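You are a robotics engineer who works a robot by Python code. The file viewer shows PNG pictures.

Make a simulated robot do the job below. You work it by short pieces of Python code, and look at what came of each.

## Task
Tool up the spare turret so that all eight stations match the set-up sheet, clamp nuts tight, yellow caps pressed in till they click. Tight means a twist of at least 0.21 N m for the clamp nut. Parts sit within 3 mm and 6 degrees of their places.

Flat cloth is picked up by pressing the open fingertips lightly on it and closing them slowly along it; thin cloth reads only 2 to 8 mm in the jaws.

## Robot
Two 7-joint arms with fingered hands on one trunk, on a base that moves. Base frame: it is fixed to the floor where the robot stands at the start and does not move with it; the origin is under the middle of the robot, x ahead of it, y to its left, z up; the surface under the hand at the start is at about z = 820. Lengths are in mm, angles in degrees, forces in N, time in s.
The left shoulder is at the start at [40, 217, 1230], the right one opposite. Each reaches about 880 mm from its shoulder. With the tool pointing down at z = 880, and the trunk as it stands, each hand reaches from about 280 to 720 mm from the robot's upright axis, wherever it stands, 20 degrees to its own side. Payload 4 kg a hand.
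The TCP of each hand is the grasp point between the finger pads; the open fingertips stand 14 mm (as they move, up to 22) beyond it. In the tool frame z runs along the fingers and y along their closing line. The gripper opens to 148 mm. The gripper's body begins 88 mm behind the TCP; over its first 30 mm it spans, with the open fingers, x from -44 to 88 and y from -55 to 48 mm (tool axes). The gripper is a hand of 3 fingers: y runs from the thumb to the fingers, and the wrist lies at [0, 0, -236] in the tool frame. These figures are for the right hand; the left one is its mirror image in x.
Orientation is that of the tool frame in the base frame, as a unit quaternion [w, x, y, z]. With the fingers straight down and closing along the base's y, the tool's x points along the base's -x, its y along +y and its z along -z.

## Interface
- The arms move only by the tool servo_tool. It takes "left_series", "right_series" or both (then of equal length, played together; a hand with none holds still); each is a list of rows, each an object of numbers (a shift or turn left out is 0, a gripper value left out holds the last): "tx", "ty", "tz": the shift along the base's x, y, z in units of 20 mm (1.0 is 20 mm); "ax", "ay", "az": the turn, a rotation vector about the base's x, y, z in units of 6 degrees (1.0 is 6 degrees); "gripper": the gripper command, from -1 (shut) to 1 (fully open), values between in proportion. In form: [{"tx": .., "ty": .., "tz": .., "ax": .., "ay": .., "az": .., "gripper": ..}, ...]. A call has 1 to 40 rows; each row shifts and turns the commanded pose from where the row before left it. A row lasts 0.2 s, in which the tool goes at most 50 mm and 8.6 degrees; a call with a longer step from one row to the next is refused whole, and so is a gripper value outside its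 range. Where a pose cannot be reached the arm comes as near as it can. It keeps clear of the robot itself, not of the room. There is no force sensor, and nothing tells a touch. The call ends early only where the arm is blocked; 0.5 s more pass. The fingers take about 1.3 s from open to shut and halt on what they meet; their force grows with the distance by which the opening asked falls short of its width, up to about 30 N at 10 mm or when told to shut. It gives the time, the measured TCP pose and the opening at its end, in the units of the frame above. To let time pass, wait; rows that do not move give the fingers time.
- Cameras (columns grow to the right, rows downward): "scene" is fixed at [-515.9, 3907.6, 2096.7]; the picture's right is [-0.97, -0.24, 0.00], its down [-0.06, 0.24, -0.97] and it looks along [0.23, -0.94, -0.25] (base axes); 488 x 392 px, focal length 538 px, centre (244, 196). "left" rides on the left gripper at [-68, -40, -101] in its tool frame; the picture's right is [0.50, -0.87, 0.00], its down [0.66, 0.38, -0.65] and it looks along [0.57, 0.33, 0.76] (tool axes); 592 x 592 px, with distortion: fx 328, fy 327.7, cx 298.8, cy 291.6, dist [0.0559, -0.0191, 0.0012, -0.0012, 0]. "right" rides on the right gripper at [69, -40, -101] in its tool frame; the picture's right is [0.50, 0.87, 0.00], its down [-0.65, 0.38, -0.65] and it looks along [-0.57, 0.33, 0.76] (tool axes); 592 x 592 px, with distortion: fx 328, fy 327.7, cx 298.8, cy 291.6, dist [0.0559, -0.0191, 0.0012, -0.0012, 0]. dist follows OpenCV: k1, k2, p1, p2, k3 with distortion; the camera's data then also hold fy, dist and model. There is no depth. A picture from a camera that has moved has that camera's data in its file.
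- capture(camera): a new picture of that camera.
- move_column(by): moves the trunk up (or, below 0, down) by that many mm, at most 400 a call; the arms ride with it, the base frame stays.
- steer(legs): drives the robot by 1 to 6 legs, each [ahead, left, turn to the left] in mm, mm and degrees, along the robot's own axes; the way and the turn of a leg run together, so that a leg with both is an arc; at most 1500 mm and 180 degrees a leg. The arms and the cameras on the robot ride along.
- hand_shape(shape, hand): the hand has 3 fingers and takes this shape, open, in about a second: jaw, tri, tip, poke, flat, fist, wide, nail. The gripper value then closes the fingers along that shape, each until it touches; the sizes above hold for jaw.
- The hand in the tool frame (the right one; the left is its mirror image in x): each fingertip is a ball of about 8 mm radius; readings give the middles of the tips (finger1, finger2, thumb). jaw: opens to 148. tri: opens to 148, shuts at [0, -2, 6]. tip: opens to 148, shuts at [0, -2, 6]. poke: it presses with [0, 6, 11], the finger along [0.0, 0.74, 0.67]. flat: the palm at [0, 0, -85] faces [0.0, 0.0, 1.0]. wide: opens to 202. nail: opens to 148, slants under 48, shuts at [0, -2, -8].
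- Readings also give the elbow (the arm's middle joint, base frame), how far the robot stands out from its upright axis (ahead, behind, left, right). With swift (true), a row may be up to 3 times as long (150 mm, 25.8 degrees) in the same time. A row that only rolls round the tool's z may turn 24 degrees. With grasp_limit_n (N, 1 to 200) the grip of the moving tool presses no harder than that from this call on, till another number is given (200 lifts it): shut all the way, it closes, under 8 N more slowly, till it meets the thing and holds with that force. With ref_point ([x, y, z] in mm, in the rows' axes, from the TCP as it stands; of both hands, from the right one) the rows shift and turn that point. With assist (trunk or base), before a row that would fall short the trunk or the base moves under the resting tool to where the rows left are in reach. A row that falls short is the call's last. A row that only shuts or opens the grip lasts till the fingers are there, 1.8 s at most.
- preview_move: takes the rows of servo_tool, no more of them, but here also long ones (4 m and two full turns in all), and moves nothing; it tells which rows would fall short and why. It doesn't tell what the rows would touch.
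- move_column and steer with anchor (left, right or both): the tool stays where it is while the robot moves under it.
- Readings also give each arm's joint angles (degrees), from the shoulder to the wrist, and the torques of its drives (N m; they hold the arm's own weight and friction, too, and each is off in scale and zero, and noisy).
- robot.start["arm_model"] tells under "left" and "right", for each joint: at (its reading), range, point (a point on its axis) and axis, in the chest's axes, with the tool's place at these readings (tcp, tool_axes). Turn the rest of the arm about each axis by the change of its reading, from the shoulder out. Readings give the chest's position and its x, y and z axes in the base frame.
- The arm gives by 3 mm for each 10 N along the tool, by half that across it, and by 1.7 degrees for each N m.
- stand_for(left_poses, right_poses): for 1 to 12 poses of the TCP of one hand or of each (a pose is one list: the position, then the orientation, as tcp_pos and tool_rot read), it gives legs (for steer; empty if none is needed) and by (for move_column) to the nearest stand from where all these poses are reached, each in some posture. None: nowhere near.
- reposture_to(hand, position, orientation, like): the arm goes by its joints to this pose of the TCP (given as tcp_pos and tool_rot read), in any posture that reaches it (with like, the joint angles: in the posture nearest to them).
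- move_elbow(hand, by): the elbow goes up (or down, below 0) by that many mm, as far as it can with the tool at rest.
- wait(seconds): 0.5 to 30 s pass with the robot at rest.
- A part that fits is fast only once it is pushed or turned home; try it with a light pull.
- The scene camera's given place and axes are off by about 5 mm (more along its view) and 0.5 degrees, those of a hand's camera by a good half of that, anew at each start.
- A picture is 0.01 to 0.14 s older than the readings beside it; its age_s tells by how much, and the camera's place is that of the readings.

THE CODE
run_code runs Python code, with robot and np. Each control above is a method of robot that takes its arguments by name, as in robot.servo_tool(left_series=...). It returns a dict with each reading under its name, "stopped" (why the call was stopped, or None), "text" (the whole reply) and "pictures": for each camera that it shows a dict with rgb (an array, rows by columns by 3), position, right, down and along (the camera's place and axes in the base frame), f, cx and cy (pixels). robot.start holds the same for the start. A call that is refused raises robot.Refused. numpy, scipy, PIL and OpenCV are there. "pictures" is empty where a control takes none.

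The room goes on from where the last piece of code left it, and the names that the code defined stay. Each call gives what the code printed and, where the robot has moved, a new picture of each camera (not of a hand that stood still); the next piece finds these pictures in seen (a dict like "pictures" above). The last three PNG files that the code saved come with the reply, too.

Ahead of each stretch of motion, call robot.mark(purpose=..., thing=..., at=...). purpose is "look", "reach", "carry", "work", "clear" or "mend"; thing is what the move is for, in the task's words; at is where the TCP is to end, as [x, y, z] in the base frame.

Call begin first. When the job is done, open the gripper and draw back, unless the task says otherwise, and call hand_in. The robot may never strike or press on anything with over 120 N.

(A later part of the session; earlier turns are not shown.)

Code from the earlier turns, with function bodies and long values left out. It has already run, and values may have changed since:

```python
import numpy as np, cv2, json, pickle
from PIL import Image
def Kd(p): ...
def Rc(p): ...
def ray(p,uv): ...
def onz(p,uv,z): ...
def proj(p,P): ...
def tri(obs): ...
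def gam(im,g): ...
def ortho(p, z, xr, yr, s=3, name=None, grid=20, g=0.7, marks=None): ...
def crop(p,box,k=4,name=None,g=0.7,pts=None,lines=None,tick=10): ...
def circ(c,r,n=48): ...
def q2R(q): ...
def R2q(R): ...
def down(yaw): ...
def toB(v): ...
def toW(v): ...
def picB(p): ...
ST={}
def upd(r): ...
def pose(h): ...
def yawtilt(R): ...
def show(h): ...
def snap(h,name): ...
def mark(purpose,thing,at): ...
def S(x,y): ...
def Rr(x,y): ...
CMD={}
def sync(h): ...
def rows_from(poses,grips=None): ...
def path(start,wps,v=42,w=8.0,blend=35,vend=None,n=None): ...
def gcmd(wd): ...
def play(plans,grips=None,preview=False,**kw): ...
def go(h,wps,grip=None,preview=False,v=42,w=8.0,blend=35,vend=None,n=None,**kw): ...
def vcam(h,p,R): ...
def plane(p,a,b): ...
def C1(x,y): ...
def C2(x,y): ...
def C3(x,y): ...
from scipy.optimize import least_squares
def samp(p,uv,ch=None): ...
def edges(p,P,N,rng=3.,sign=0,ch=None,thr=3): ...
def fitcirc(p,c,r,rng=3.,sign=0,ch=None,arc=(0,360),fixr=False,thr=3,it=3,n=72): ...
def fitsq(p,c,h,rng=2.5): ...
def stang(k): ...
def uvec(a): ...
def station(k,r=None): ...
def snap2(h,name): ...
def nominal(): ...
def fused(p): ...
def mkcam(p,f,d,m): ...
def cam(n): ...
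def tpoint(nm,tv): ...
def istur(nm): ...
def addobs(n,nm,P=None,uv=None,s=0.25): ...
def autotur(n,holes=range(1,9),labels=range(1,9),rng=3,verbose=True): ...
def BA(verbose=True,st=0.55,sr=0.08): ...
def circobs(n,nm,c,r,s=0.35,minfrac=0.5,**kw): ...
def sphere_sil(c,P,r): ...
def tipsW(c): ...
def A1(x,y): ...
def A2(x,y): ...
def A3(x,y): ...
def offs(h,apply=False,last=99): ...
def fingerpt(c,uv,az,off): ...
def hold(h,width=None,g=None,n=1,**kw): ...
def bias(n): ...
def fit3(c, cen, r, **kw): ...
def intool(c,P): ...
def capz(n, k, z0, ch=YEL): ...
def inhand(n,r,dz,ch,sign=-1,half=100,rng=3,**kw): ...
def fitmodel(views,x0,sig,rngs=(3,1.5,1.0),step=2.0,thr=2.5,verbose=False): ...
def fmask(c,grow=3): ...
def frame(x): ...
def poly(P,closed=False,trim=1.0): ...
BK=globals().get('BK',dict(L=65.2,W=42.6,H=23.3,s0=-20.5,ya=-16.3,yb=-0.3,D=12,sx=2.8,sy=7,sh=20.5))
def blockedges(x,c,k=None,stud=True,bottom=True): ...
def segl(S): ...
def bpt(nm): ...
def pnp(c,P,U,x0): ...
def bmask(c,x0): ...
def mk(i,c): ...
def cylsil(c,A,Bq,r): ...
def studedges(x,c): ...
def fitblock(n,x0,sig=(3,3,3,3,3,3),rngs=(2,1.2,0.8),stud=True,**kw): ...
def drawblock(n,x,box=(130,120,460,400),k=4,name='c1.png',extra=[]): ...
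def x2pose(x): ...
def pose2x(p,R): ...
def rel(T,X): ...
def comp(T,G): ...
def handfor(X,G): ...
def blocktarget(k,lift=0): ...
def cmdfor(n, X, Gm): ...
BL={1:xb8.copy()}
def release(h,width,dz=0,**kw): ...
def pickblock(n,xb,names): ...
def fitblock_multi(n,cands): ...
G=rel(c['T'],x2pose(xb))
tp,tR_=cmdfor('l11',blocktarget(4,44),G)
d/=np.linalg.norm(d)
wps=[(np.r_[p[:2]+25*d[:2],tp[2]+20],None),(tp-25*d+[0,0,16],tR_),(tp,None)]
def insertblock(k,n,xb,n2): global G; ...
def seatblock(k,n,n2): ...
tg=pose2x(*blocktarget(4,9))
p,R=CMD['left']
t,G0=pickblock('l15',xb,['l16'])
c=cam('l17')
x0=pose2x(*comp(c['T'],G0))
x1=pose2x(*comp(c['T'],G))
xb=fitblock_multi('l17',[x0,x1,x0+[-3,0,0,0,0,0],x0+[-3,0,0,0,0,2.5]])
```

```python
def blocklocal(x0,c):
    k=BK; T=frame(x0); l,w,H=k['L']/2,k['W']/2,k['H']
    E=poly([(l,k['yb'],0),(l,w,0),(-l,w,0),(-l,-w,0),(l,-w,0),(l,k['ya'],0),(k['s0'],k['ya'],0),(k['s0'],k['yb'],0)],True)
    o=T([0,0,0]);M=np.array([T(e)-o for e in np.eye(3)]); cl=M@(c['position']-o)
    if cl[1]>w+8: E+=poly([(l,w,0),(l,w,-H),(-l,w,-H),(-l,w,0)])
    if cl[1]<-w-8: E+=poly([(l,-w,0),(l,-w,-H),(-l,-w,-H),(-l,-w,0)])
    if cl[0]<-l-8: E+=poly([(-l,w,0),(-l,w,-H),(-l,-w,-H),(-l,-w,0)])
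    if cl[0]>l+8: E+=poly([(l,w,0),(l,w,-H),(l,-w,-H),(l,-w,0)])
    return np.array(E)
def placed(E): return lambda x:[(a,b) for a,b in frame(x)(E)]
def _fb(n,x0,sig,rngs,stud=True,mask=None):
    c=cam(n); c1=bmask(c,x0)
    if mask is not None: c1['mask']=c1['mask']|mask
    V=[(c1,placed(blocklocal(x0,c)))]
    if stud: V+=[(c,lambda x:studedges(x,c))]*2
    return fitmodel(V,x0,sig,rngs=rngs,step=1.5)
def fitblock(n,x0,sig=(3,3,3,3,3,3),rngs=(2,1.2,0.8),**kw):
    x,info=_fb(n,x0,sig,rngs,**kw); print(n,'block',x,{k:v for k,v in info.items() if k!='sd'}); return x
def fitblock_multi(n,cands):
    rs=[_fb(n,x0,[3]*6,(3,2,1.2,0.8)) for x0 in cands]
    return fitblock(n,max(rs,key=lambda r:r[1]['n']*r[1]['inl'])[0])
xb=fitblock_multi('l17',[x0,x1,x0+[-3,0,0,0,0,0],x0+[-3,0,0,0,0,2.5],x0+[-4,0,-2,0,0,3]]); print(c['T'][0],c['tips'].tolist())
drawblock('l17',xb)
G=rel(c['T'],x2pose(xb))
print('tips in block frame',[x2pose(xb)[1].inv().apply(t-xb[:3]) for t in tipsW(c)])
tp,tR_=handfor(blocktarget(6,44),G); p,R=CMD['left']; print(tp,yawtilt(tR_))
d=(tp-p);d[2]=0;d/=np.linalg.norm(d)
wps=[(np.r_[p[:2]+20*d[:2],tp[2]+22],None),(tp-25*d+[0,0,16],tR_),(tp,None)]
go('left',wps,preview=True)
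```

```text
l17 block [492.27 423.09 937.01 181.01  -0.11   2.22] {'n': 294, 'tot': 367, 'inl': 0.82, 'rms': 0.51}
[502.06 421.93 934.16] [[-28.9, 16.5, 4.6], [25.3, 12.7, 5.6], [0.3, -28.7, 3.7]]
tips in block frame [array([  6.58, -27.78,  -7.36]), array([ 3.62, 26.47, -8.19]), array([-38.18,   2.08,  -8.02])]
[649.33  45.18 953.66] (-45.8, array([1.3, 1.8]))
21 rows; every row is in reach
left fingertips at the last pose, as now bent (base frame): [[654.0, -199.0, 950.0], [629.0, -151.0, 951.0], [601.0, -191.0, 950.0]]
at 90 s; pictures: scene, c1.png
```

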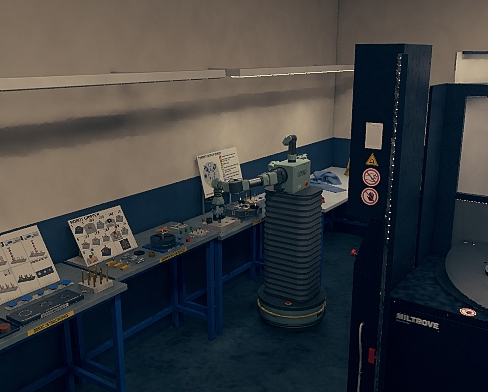

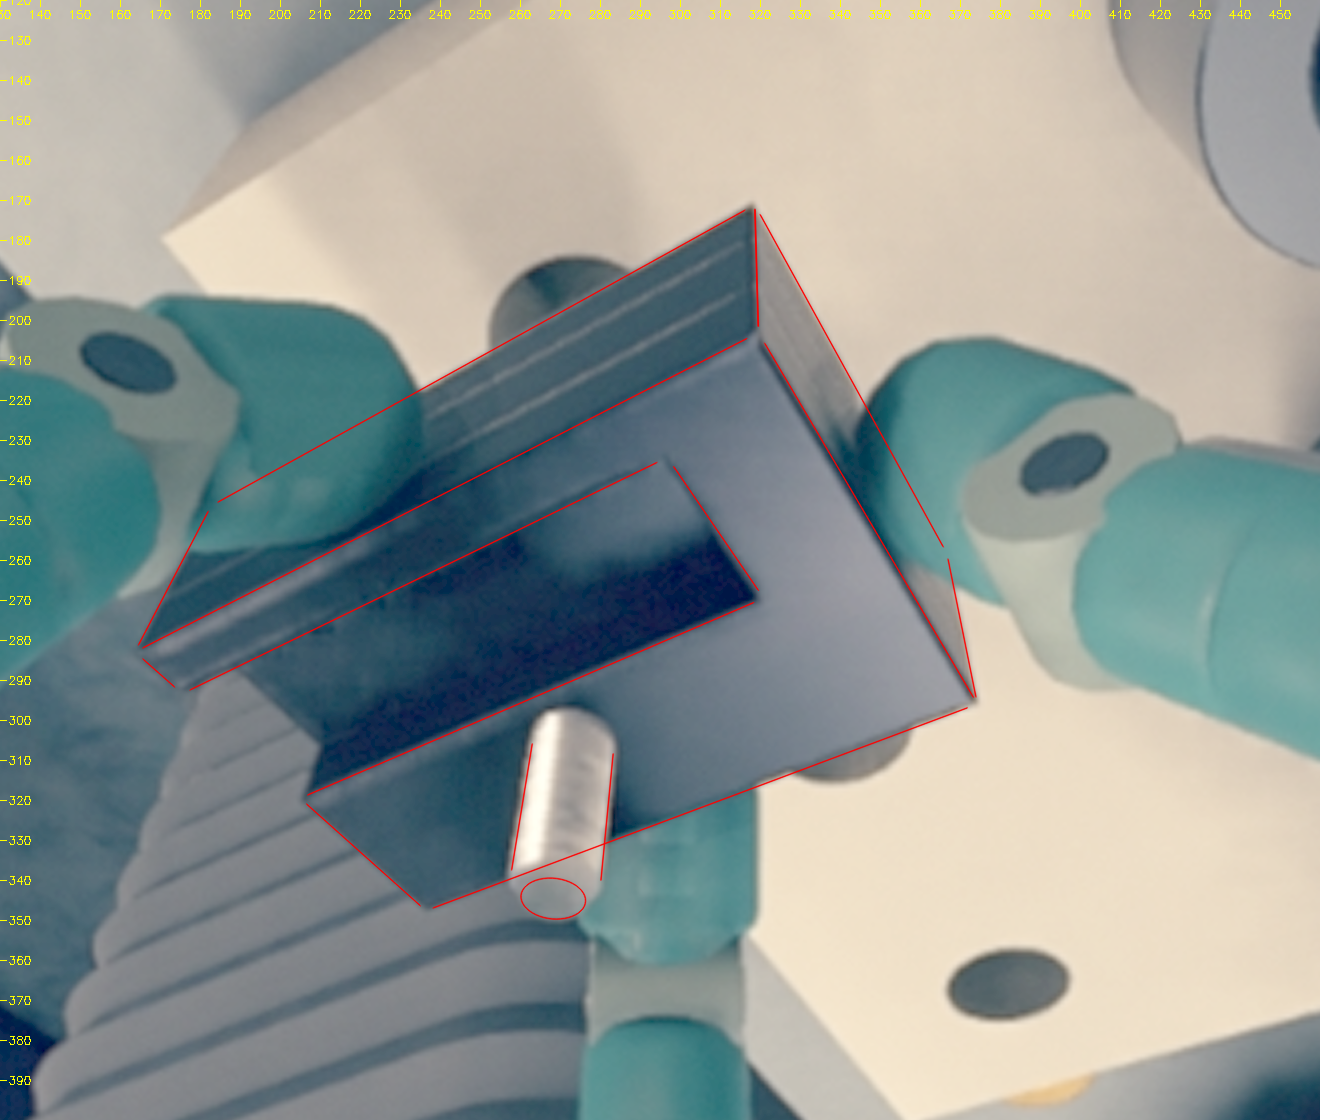

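```python
mark('carry','square block to station 6',tp)
go('left',wps,v=40)
l18=snap2('left','l18'); autotur('l18'); BA(0); show('left')
c=cam('l18'); x0=pose2x(*comp(c['T'],G)); xb=fitblock_multi('l18',[x0,x0+[1.5,1.5,0,0,0,0.5]])
print('target',pose2x(*blocktarget(6,44)),'pred',x0)
drawblock('l18',xb,extra=[circ(station(6),12.6)])
```

```text
left 21 rows -> [651.31  45.82 955.2 ] err [1.98 0.65 1.54] [ 0.15 -0.05  0.29] w 46.7 t 95.7
l18 turret marks ['L6', 'L7', 'L8']
left pos [651.31  45.82 955.2 ] yaw,tilt (-45.5, array([1.4, 1.9])) w 46.7 J [93.9, 17.8, -103.2, 85.8, -116.2, 95.1, -96.9] stop None t 95.7
l18 block [660.91  54.63 955.35  45.46  -0.06   3.09] {'n': 286, 'tot': 367, 'inl': 0.89, 'rms': 0.48}
target [657.07  51.   956.89  45.05   0.     0.  ] pred [657.96  51.88 958.1   45.21   0.04  -0.11]
at 96 s; pictures: scene, left, c1.png
```

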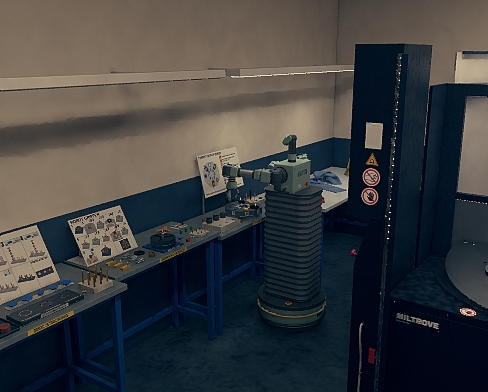

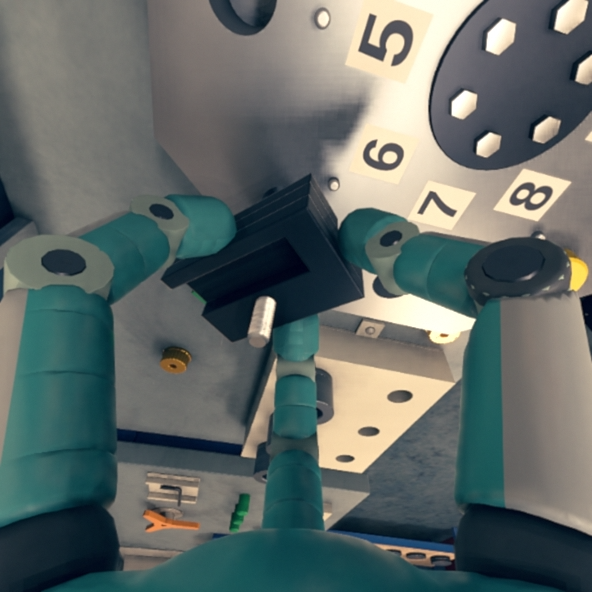

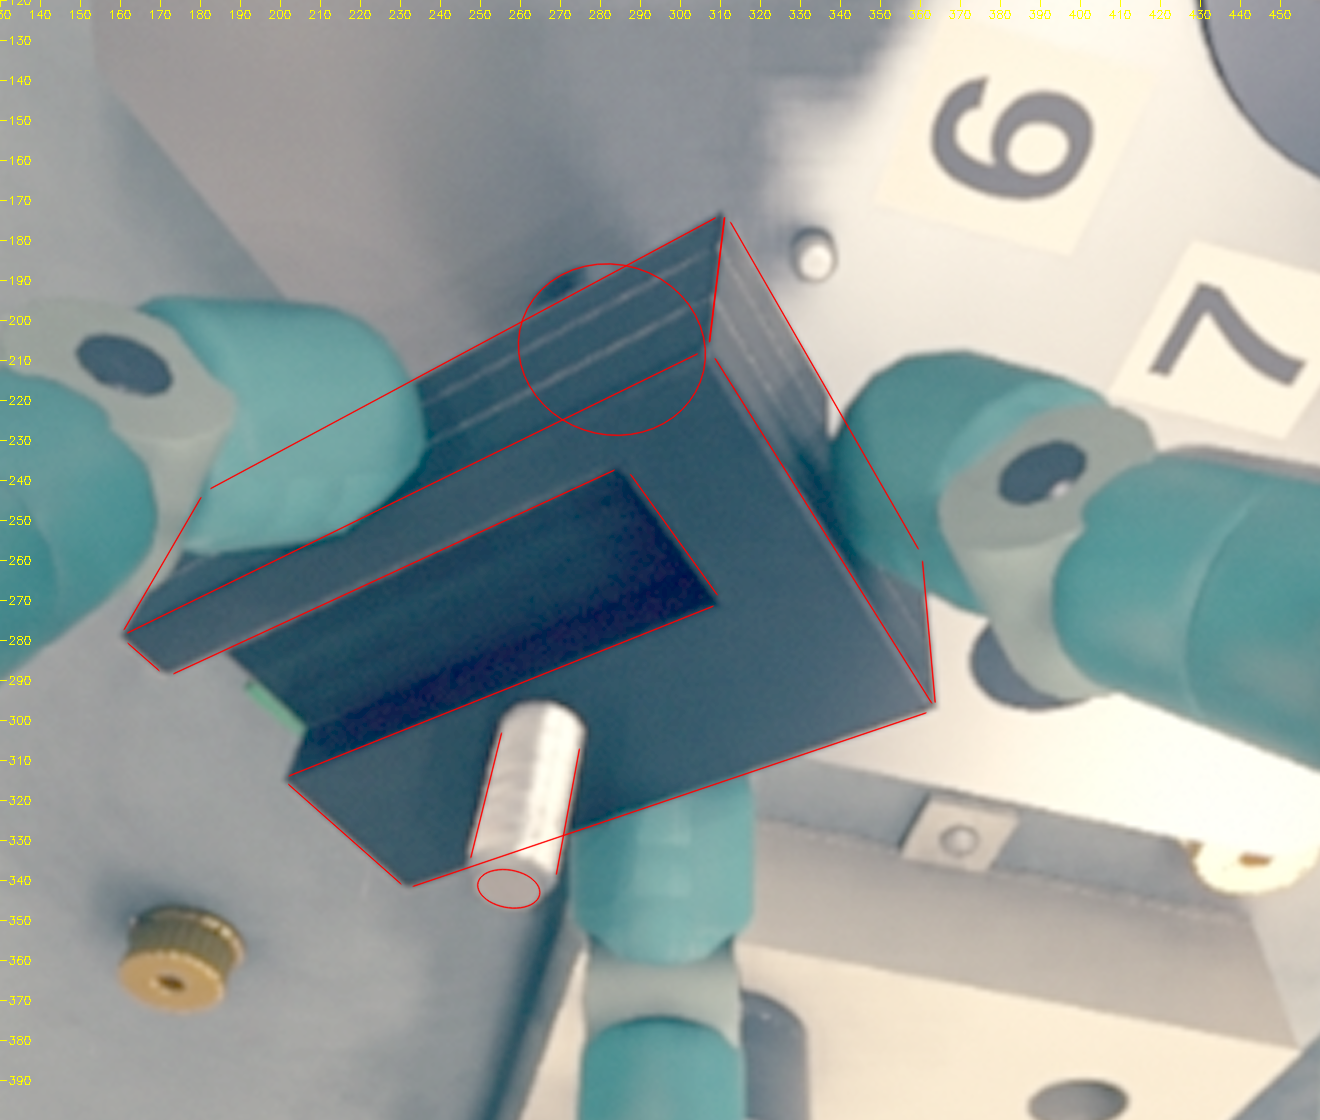

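```python
c=cam('l18'); print('tips in block frame',[x2pose(xb)[1].inv().apply(t-xb[:3]) for t in tipsW(c)])
G=rel(c['T'],x2pose(xb+[0.2,0.2,-0.2,0,0,0.2]))
w1=cmdfor('l18',blocktarget(6,41),G); w2=cmdfor('l18',blocktarget(6,9),G)
mark('carry','square block into station 6',w2[0])
go('left',[w1,w2],v=9,w=3,blend=0)
snap2('left','l19'); autotur('l19'); BA(0)
c=cam('l19'); x0=pose2x(*comp(c['T'],G)); xb=fitblock('l19',x0); tg=pose2x(*blocktarget(6,9))
print('target',tg,'pred',x0,'bias',bias('l19'))
if abs(xb[2]-tg[2])<1.8 and abs(xb[3]-tg[3])<1.0:
    G=rel(c['T'],x2pose(np.r_[xb[:4],0,0]))
    xb=seatblock(6,'l19','l20'); drawblock('l20',pose2x(*blocktarget(6,0)))
else: drawblock('l19',xb)
```

```text
tips in block frame [array([  3.12, -26.93,  -4.67]), array([ 1.47, 26.71, -4.86]), array([-40.75,   1.71,  -7.61])]
left 7 rows -> [647.01  42.13 922.3 ] err [1.76 0.68 2.71] [0.11 0.06 0.15] w 46.4 t 97.7
l19 turret marks ['H7', 'L5']
l19 block [656.75  50.88 922.14  44.73   0.05  -0.53] {'n': 288, 'tot': 367, 'inl': 0.86, 'rms': 0.48}
target [657.05  50.95 921.69  45.05   0.     0.  ] pred [657.13  51.17 922.51  44.93   0.01   0.1 ] bias [0.92 0.99 1.85]
left 4 rows -> [646.94  42.32 910.9 ] err [1.35 0.85 4.76] [-0.02  0.07  0.31] w 47.9 t 99.1
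l20 turret marks ['H7', 'L5']
l20 block [657.29  50.73 912.43  45.25  -0.35   0.47] {'n': 301, 'tot': 367, 'inl': 0.86, 'rms': 0.46}
target [657.04  50.94 912.72  45.05   0.     0.  ] T-cmd [1.39 0.76 4.57]
at 99 s; pictures: scene, left, c1.png
```

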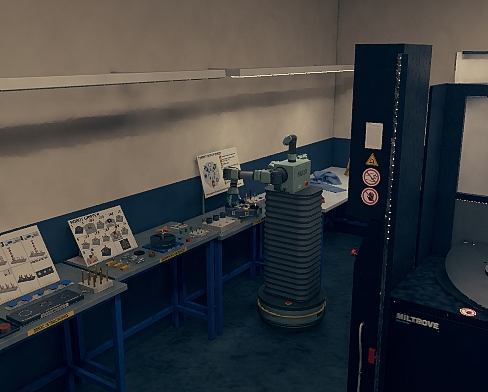

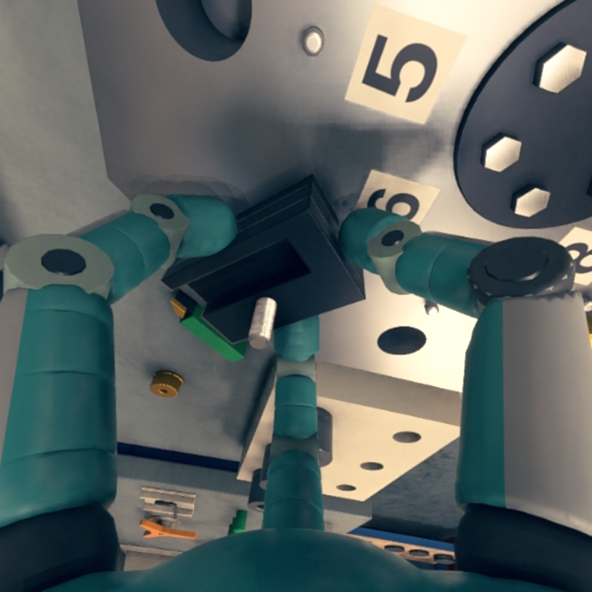

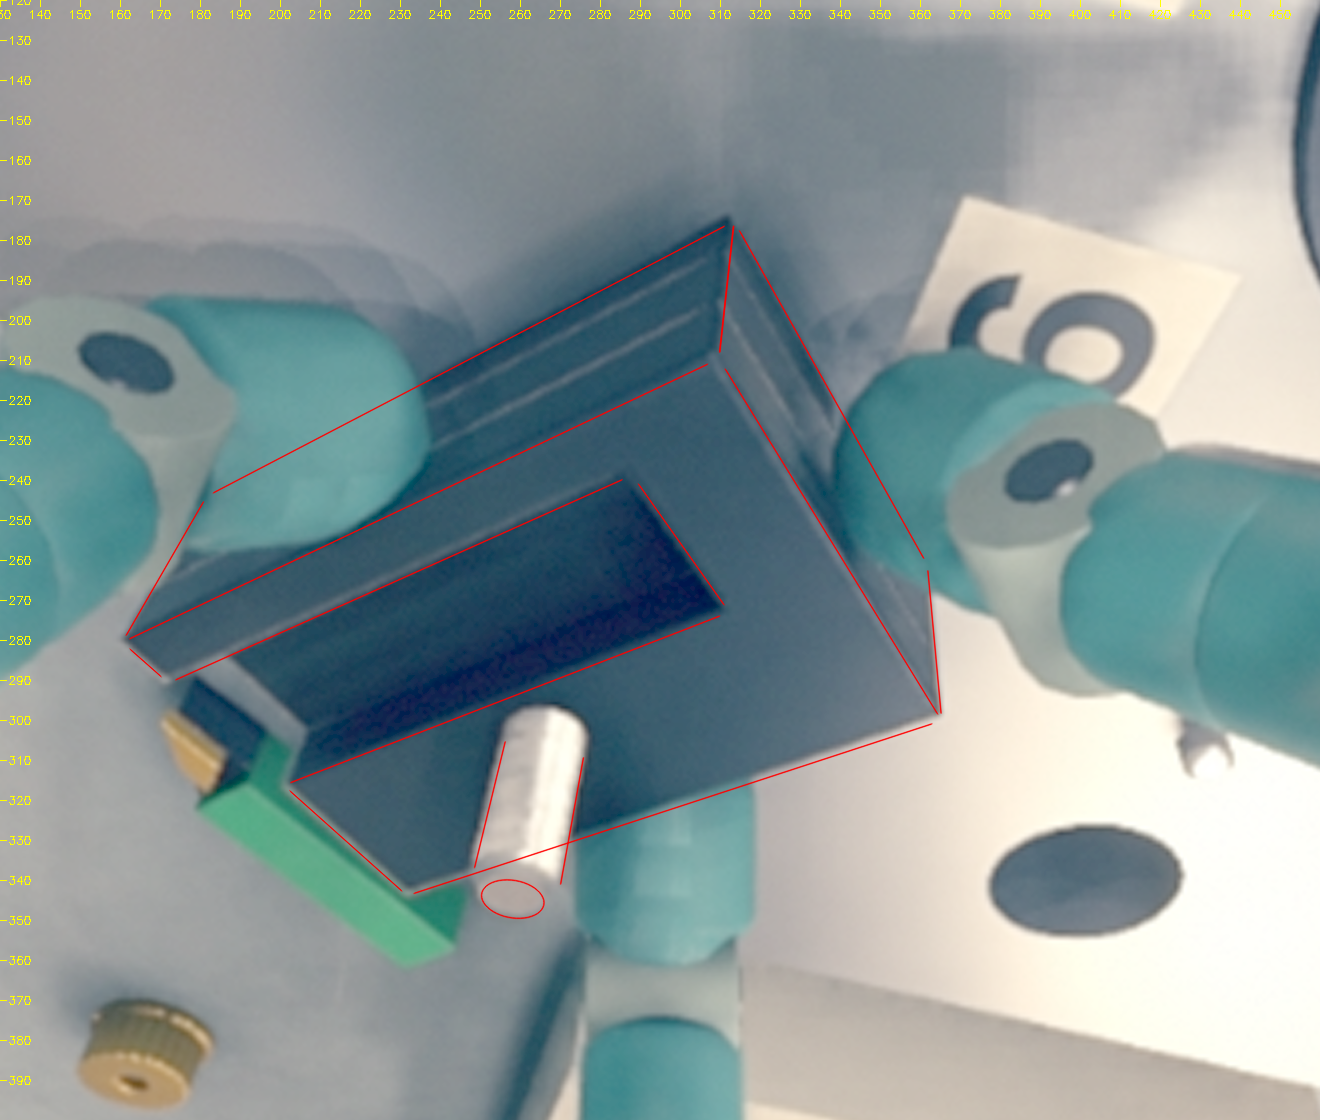

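```python
BL[6]=xb.copy()
# turning tool: origin = middle of the rear top edge, local x toward the tip
TL=dict(L=61,W=15.5,H=16)
def toollocal(x0,c,k):
    L,w,H=k['L'],k['W']/2,k['H']; T=frame(x0); o=T([0,0,0]);M=np.array([T(e)-o for e in np.eye(3)]); cl=M@(c['position']-o)
    return lambda L,w,H: np.array(poly([(L,w,0),(0,w,0),(0,-w,0),(L,-w,0)],True,0.7)
      +(poly([(0,w,0),(0,w,-H),(L,w,-H),(L,w,0)],False,0.7) if cl[1]>w+8 else [])
      +(poly([(0,-w,0),(0,-w,-H),(L,-w,-H),(L,-w,0)],False,0.7) if cl[1]<-w-8 else [])
      +(poly([(0,w,0),(0,w,-H),(0,-w,-H),(0,-w,0)],False,0.7) if cl[0]<-8 else []))
COL={'red':(1,-.5,-.3),'green':(-.8,1,-.1),'blue':(-.7,0.1,1)}
def toolview(n,x0,col,free=False,off=None):
    c=bmask(cam(n),None); f=toollocal(x0,c,TL)
    def fn(x):
        d=x[6:9] if free else (TL['L'],TL['W'],TL['H'])
        y=np.array(x[:6]); 
        if off is not None: y[:3]+=x[off:off+3]
        return [(a,b,0,COL[col]) for a,b in frame(y)(f(d[0],d[1]/2,d[2]))]
    return c,fn
def drawtool(n,x,k=6,m=25,name=None,extra=[]):
    c=cam(n); S=frame(x)(toollocal(x,c,TL)(TL['L'],TL['W']/2,TL['H'])); u=proj(c,S.reshape(-1,3)); mid=(u.min(0)+u.max(0))/2; hw=int(max(np.ptp(u,axis=0))/2+m)
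    im=crop(c,(mid[0]-hw,mid[1]-hw,mid[0]+hw,mid[1]+hw),k,None,g=0.6,lines=list(S)+extra,tick=20)
    if name: Image.fromarray(im).save(name)
    return im
TP={}
ims=[]
for col,ns,x0 in (('red',('r1','r18'),[573,-525.5,835.5,65.5,0,0]),('green',('a_l','start_right','l20'),[659,214,835.5,-42,0,0])):
    V=[toolview(n,x0,col,True,9+3*i) for i,n in enumerate(ns)]
    x,info=fitmodel(V,np.r_[x0,61,15.5,16,np.zeros(3*len(ns))],[4,4,3,4,.01,.01,3,2,2]+[.4]*3*len(ns),rngs=(4,3,2,1.2,0.8),step=1.5)
    print(col,x,{k:v for k,v in info.items() if k!='sd'}); TP[col]=x[:6]; TL.update(L=x[6],W=x[7],H=x[8])
    ims+=[cv2.resize(drawtool(n,x),(480,480)) for n in ns]
ims.append(cv2.resize(crop(cam('r18'),(430,140,592,302),4),(480,480)))
Image.fromarray(np.vstack([np.hstack(ims[:3]),np.hstack(ims[3:])])).save('c1.png')
# slot depth: floor corner at the mouth, seen in l14 and l20
for n,uv,x in(('l14',(130+302/4,120+760/4),BL[4]),('l20',(130+306/4,120+725/4),BL[6])):
    T=frame(x); s=least_squares(lambda d:proj(cam(n),T((BK['L']/2,BK['yb'],-d[0])))-uv,[12]); print(n,'slot depth',s.x,s.fun)
```

```text
red [ 573.13 -526.37  834.91   66.      0.     -0.     63.64   15.69   14.73    0.34    0.16    0.08   -0.34   -0.17   -0.09] {'n': 300, 'tot': 339, 'inl': 0.96, 'rms': 0.31}
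green [656.22 214.48 834.86 -40.87  -0.     0.    63.43  10.71  16.    -0.06   0.64   0.34  -1.35  -1.39  -1.62   1.38   0.76   1.27] {'n': 185, 'tot': 459, 'inl': 0.91, 'rms': 0.41}
l14 slot depth [8.06] [-0.69 -0.26]
l20 slot depth [8.18] [-0.18 -0.07]
at 99 s; pictures: c1.png
```

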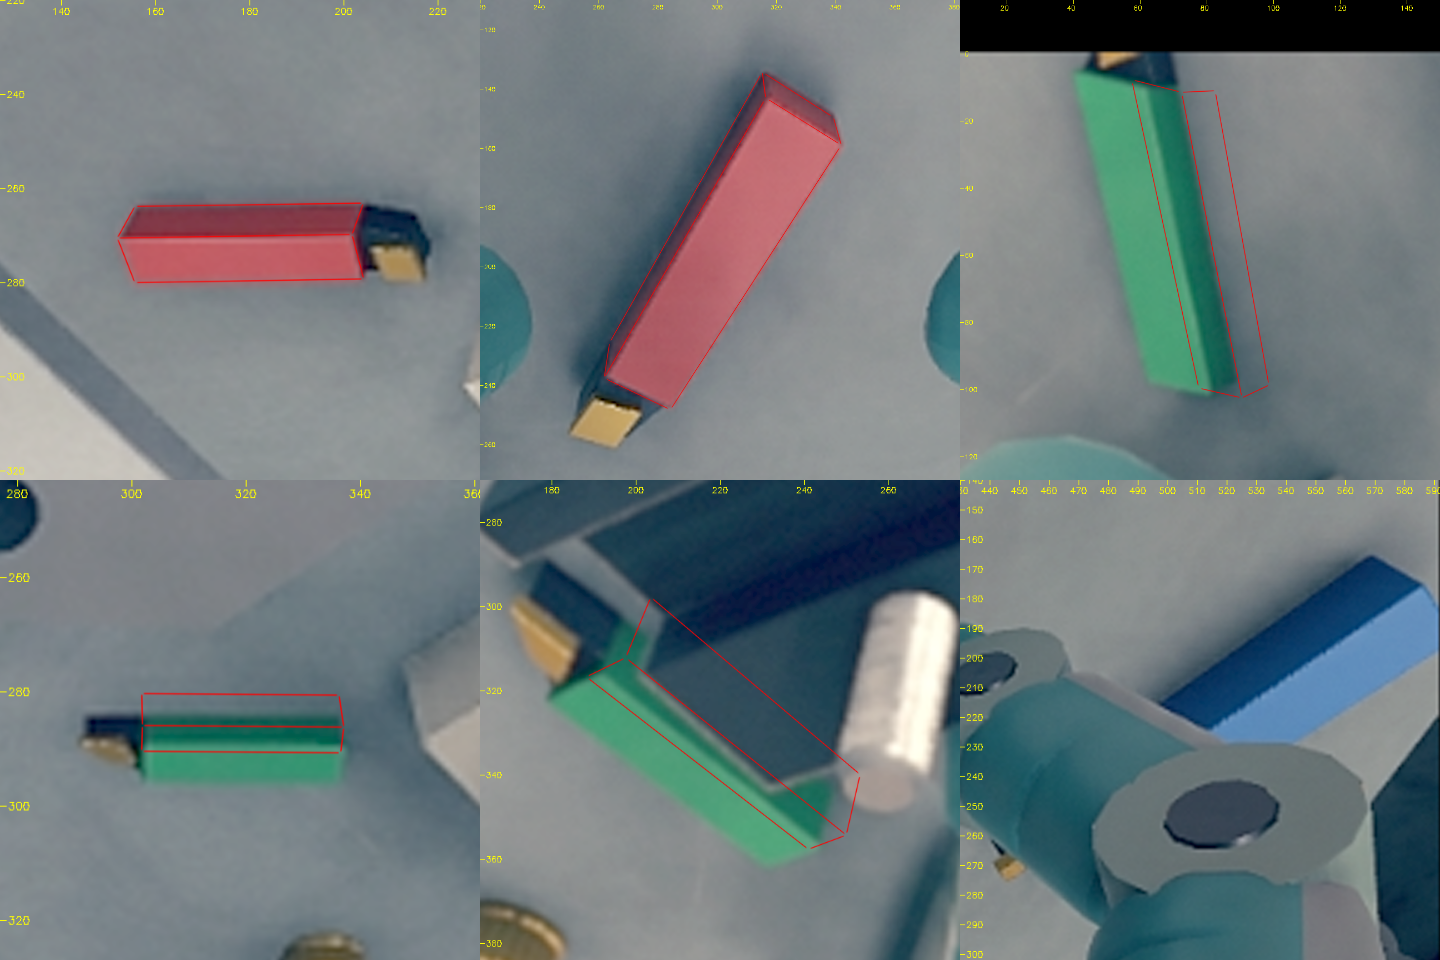

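```python
TL.update(L=63.7,W=15.8,H=15.6)
def fittool(ns,x0,col,sig=(3,3,1,3,.01,.01),rngs=(3,2,1.2,0.8)):
    V=[toolview(n,x0,col) for n in ns]
    x,info=fitmodel(V,x0,sig,rngs=rngs,step=1.5); print(col,ns,x,{k:v for k,v in info.items() if k!='sd'}); return x
c=cam('a_l'); a=onz(c,(72,100),834.9); b=onz(c,(50.5,6.5),834.9); print(a,b)
TP['green']=fittool(('a_l','start_right'),np.r_[a,np.degrees(np.arctan2(*(b-a)[1::-1])),0,0],'green')
a=onz(cam('r18'),(590,185),834.9); b=onz(cam('r1'),(122.5,184),834.9); b=np.array([465.5,-470.5,834.9]); d=(b-a)/np.linalg.norm(b-a); print(a,b,np.linalg.norm(b-a))
TP['blue']=fittool(('r18',),np.r_[b-63.7*d,np.degrees(np.arctan2(d[1],d[0])),0,0],'blue',sig=(3,3,.2,3,.01,.01))
TP['red']=fittool(('r18',),TP['red'],'red',sig=(3,3,.2,3,.01,.01))
ims=[cv2.resize(drawtool(n,TP[col]),(480,480)) for n,col in(('a_l','green'),('start_right','green'),('l20','green'),('r18','blue'),('r1','blue'),('r18','red'))]
Image.fromarray(np.vstack([np.hstack(ims[:3]),np.hstack(ims[3:])])).save('c1.png')
# the sheet: lower edge and left end
def planeint(obs):
    A=[];b=[]
    for n,uv in obs:
        c=cam(n); r=ray(c,uv)[0]; nn=np.array([r[2],-r[0]]); nn/=np.linalg.norm(nn); A.append(nn); b.append(nn@c['position'][[0,2]])
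    s=np.linalg.lstsq(np.array(A),np.array(b),rcond=None)[0]; return s,np.array(A)@s-b
print('lower edge X,z',planeint([('l12',(122,470.5)),('l12',(455,517.5)),('a_r',(186,269)),('r1',(390.7,411.5)),('sheet',(94,34)),('start_right',Rr(285,662)),('start_right',Rr(715,945))]))
```

```text
[661.84 223.16 834.9 ] [710.7  181.05 834.9 ]
green ('a_l', 'start_right') [662.36 223.07 834.82 -40.89   0.    -0.  ] {'n': 318, 'tot': 318, 'inl': 0.98, 'rms': 0.35}
[ 429.75 -521.9   834.9 ] [ 465.5 -470.5  834.9] 62.607933980675384
blue ('r18',) [ 428.45 -522.77  834.85   55.25    0.      0.  ] {'n': 59, 'tot': 159, 'inl': 0.78, 'rms': 0.37}
red ('r18',) [ 572.82 -526.43  834.69   66.07    0.     -0.  ] {'n': 170, 'tot': 186, 'inl': 0.88, 'rms': 0.45}
lower edge X,z (array([757.51, 990.05]), array([ 0.28, -0.4 ,  0.34,  0.02,  0.59,  0.04, -0.87]))
at 99 s; pictures: c1.png
```

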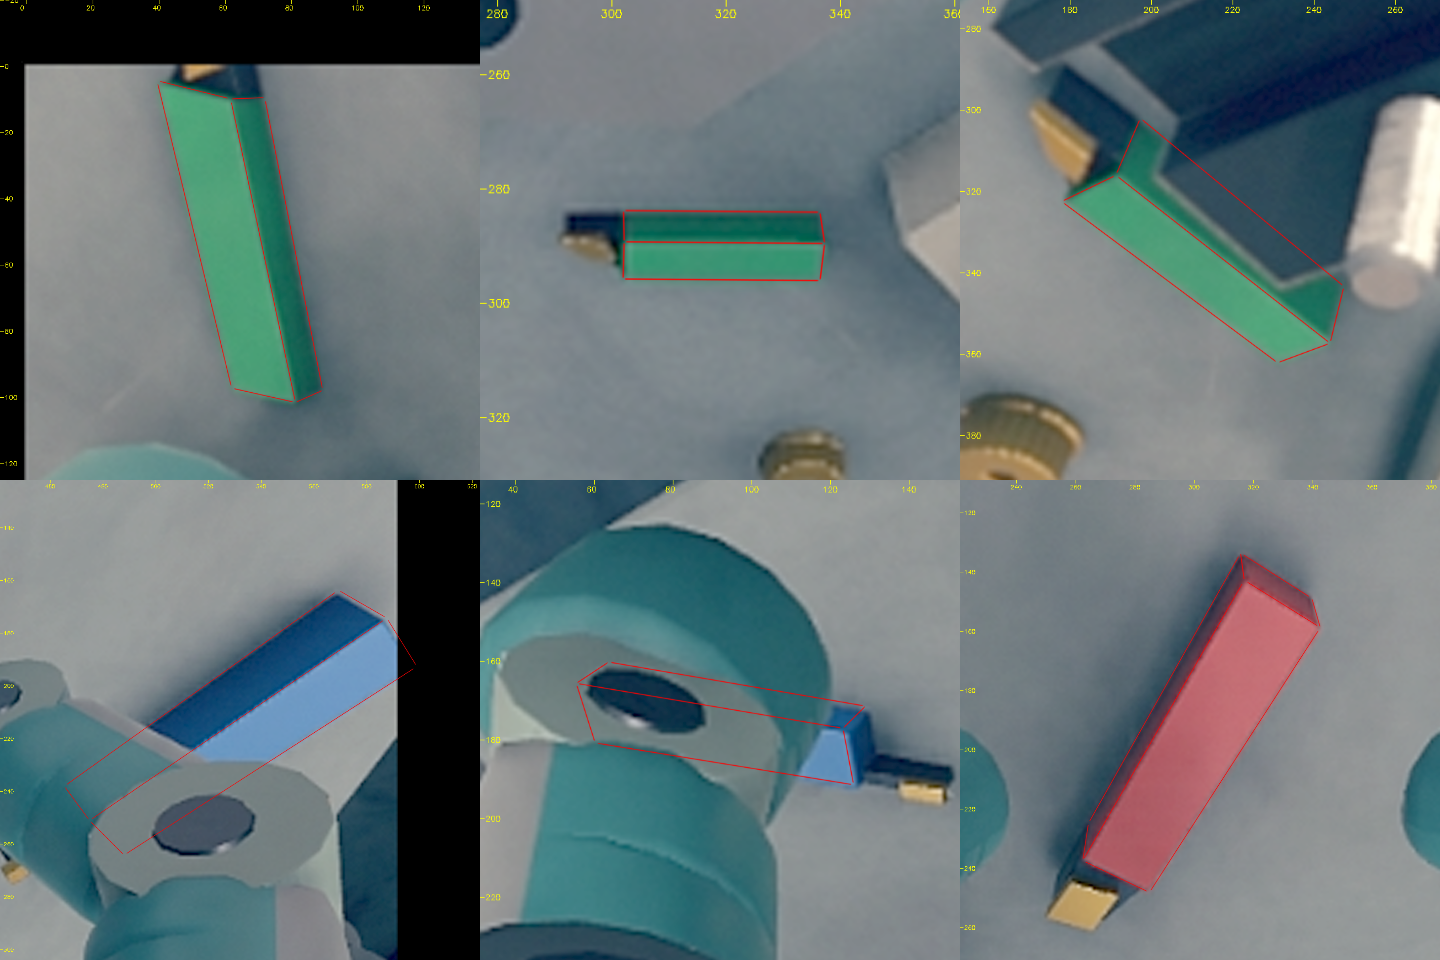

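```python
def toolgrasp(x,along=25,dz=3.5):
    return frame(np.r_[x[:4],0,0])((along,5.4,dz)),down(x[3])
p,R=CMD['left']
mark('clear','square block at station 6',p+[0,0,50])
release('left',64,dz=4,grasp_limit_n=200)
p,R=CMD['left']
gL,RL=toolgrasp(TP['green']); gR,RR=toolgrasp(TP['red']); gR=gR-bias('r18'); print(gL,gR)
tL=gL+[0,0,58]
mark('reach','green tool (left hand); red tool (right hand)',gR)
a=path(CMD['left'],[(np.r_[p[:2],965],None),(np.r_[tL[:2]-[6,0],958],RL),(tL,None)],v=38,blend=25)
b=path(CMD['right'],[(gR+[0,0,30],RR),(gR,None)],v=16,blend=10)
b=[b[0]]*max(0,len(a)-len(b))+b
play({'left':a,'right':b},grips={'left':[None]*4+[gcmd(46)]*(len(a)-4),'right':gcmd(45)})
l21=snap2('left','l21'); r19=snap2('right','r19')
xr=fittool(('r19',),TP['red'],'red',sig=(2,2,1,2,.01,.01),rngs=(2,1.2,.8)); c=cam('r19'); print(intool(c,frame(xr)((25,0,0))),c['tips'].tolist())
xg=fittool(('l21',),TP['green'],'green',sig=(2,2,.3,2,.01,.01),rngs=(2,1.2,.8)); print(bias('l21'))
Image.fromarray(np.hstack([cv2.resize(drawtool('r19',xr,m=40),(720,720)),cv2.resize(drawtool('l21',xg,m=40),(720,720))])).save('c1.png')
```

```text
left 1 rows -> [646.35  43.06 911.3 ] err [0.76 1.6  1.16] [0.21 0.02 0.31] w 57.0 t 99.9
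left grip -> 63.2 [[-34.6, 20.1, 6.3], [34.0, 19.0, 4.8], [0.5, -39.7, 6.5]] None t 100.4
[684.8  210.79 838.32] [ 577.85 -502.73  838.67]
left 9 rows -> [686.22 211.88 898.3 ] err [1.42 1.09 1.98] [ 0.04  0.23 -0.03] w 46.8 t 102.8
right 9 rows -> [ 577.57 -502.14  837.9 ] err [-0.28  0.59 -0.77] [ 0.08 -0.08 -0.06] w 45.5 t 102.8
red ('r19',) [ 572.98 -526.46  833.89   65.91    0.     -0.  ] {'n': 184, 'tot': 186, 'inl': 0.96, 'rms': 0.32}
[-1.38 -5.85  4.29] [[26.8, 15.4, 6.3], [-25.6, 15.1, 6.1], [-0.1, -30.1, 5.9]]
green ('l21',) [663.13 222.11 834.4  -40.77   0.     0.  ] {'n': 151, 'tot': 159, 'inl': 0.93, 'rms': 0.45}
[1.12 0.87 1.04]
at 103 s; pictures: scene, right, left, c1.png
```

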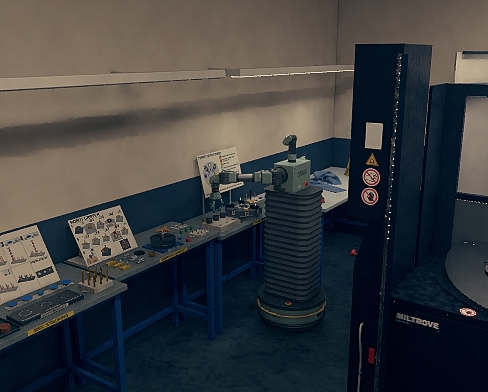

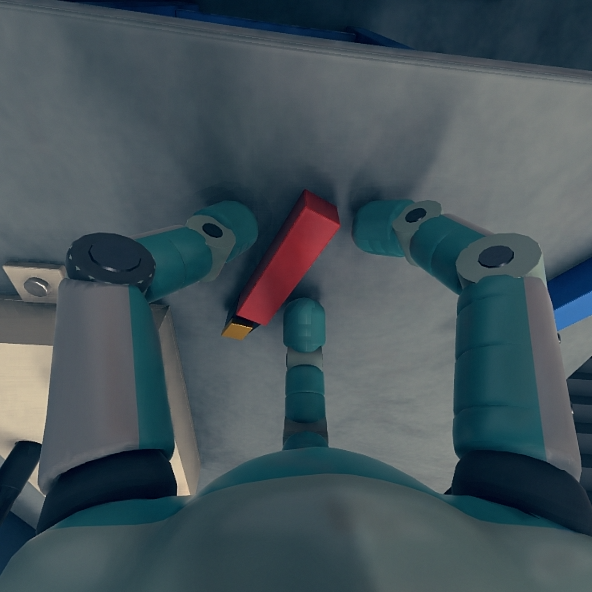

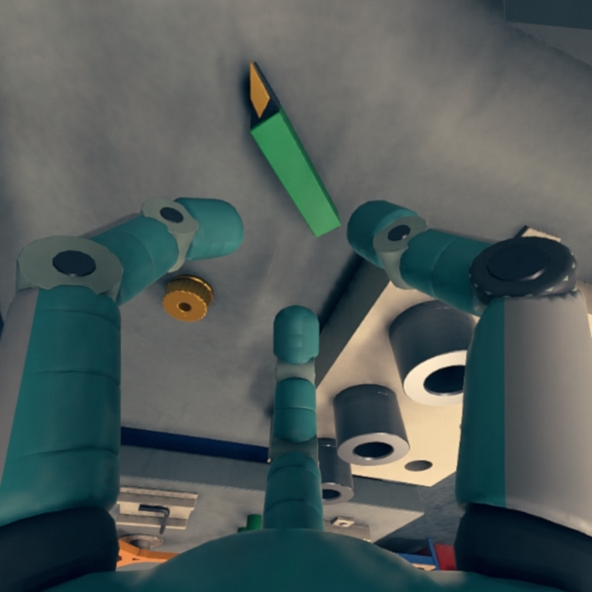

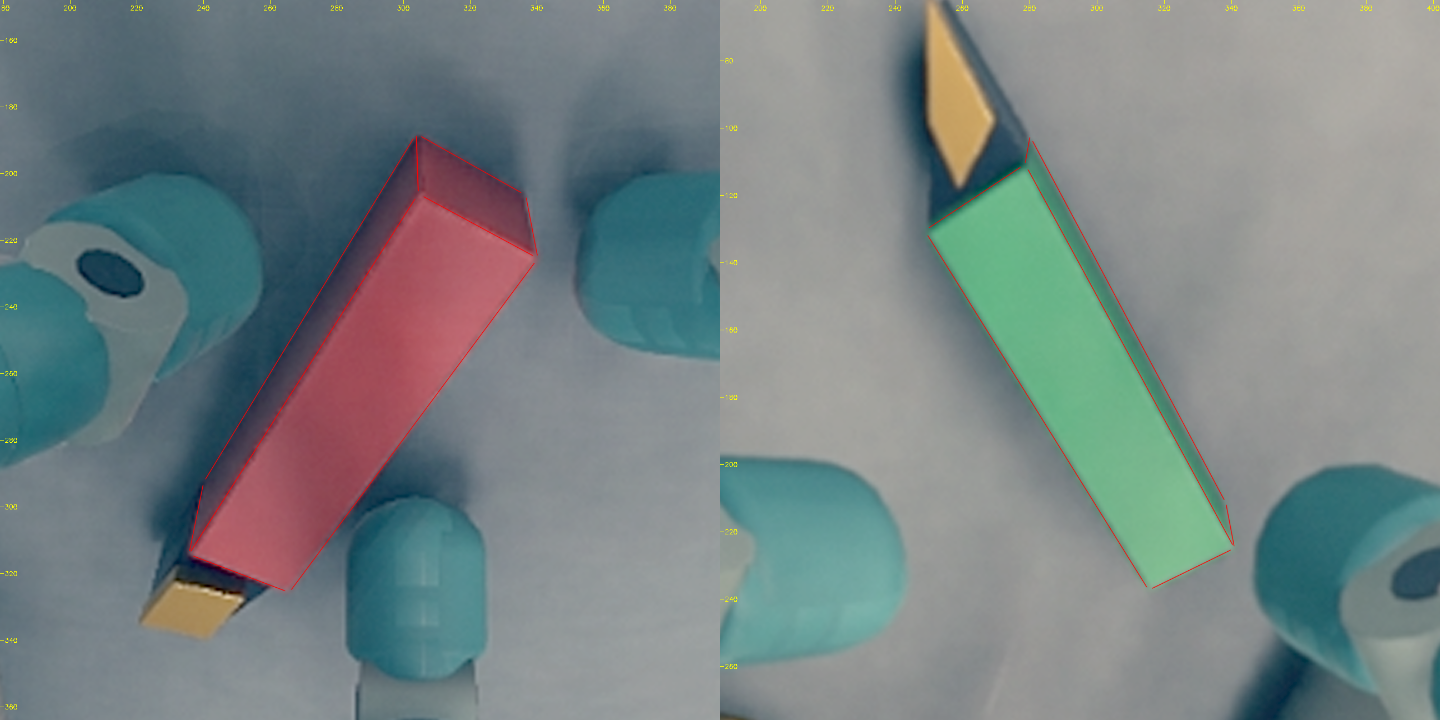

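```python
p,R=CMD['right']; t=p+R.apply([-1.2,-0.4,0.9])
play({'right':[(p,R),(t,R)]},grips={'right':-1},grasp_limit_n=14)
print(ST['right_fingertips'])
hold('right',g=-1)
r20=snap2('right','r20')
x=fittool(('r20',),xr,'red',sig=(2,2,1,2,2,2),rngs=(3,2,1.2,.8)); c=cam('r20'); print(intool(c,frame(x)((25,0,0))),c['tips'].tolist())
drawtool('r20',x,m=50,name='c1.png',extra=[sphere_sil(c,P,8) for P in tipsW(c)]+[frame(x)(circ((23.5,14.5,z),4)) for z in(-4,12)])
```

```text
right 1 rows -> [ 579.46 -501.77  837.1 ] err [ 0.76  0.02 -0.67] [ 0.08 -0.08 -0.06] w 30.6 t 103.5
[[21.3, 11.6, 6.3], [-21.6, 12.0, 5.7], [-0.3, -21.3, 5.5]]
right grip -> 20.5 [[10.5, 7.5, 4.2], [-11.3, 8.7, 4.9], [0.4, -18.1, 5.9]] None t 104.5
red ('r20',) [ 574.54 -526.36  833.69   66.92    0.29   -0.54] {'n': 135, 'tot': 186, 'inl': 0.92, 'rms': 0.37}
[-0.83 -5.49  3.31] [[10.5, 7.5, 4.2], [-11.3, 8.7, 4.9], [0.4, -18.1, 5.9]]
at 104 s; pictures: scene, right, c1.png
```

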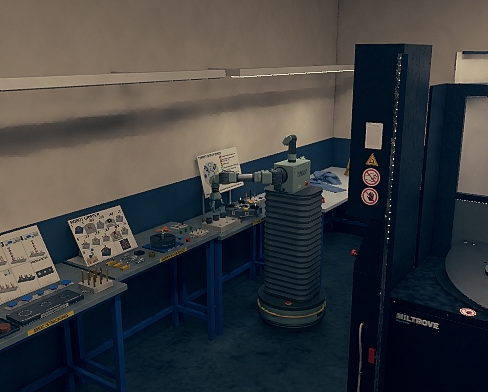

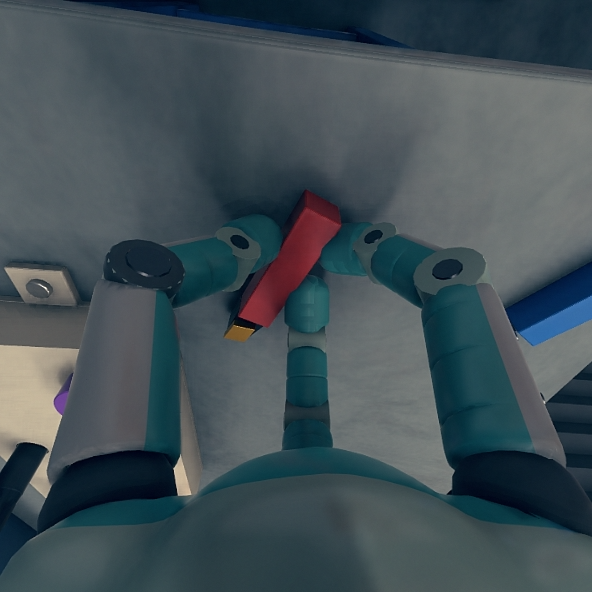

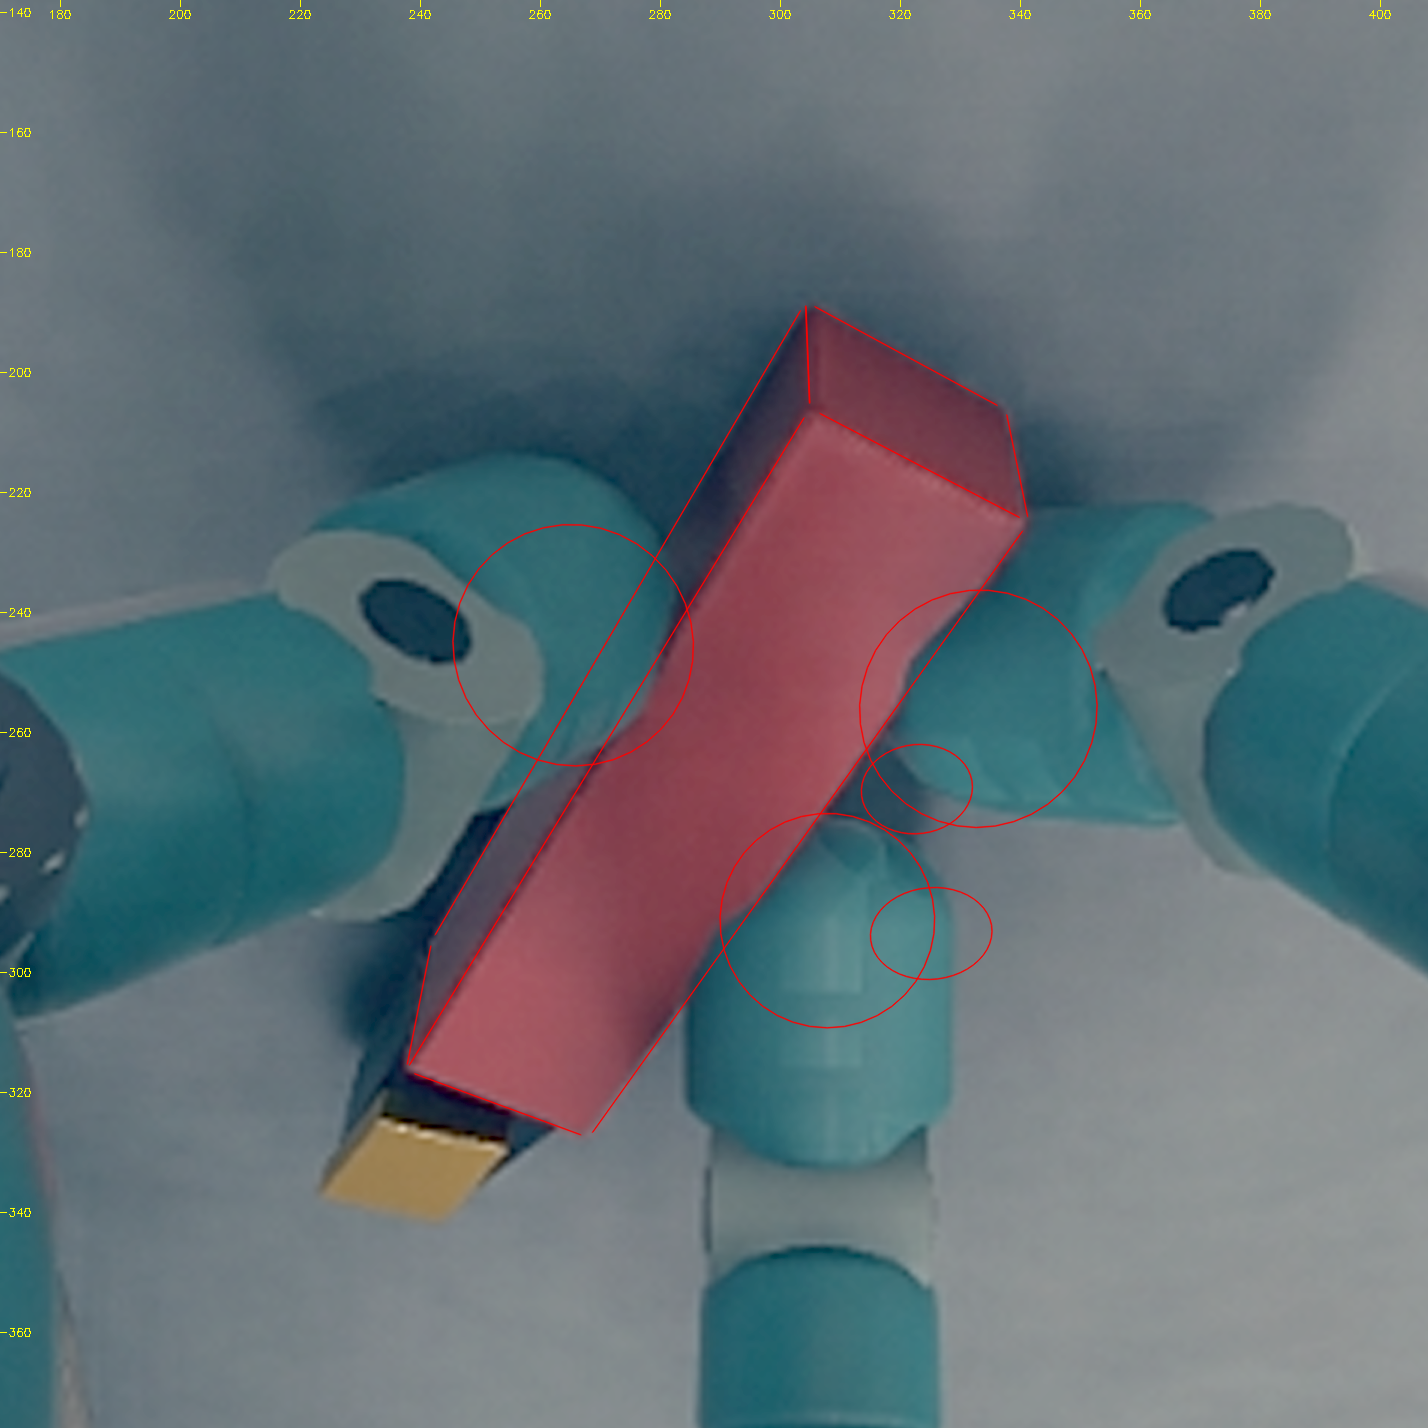

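```python
mark('mend','red tool: lighter grip so the fingers straddle the stud',CMD['right'][0])
hold('right',33)
hold('right',g=-1,grasp_limit_n=6)
r21=snap2('right','r21')
x=fittool(('r21',),x,'red',sig=(2,2,1,2,2,2),rngs=(3,2,1.2,.8)); c=cam('r21'); print(intool(c,frame(x)((25,0,0))),c['tips'].tolist())
drawtool('r21',x,m=50,name='c1.png',extra=[sphere_sil(c,P,8) for P in tipsW(c)]+[frame(x)(circ((23.5,14.5,z),4)) for z in(-4,12)])
```

```text
right grip -> 32.8 [[21.3, 11.9, 5.5], [-20.3, 12.2, 5.5], [-0.4, -24.0, 6.0]] None t 105.8
right grip -> 20.6 [[16.9, 9.9, 6.0], [-11.7, 8.1, 6.8], [-0.4, -21.9, 6.2]] None t 107.0
red ('r21',) [ 575.1  -526.68  833.27   66.51   -0.36   -0.72] {'n': 157, 'tot': 186, 'inl': 0.97, 'rms': 0.31}
[-0.53 -6.48  4.05] [[16.9, 9.9, 6.0], [-11.7, 8.1, 6.8], [-0.4, -21.9, 6.2]]
at 107 s; pictures: scene, c1.png
```

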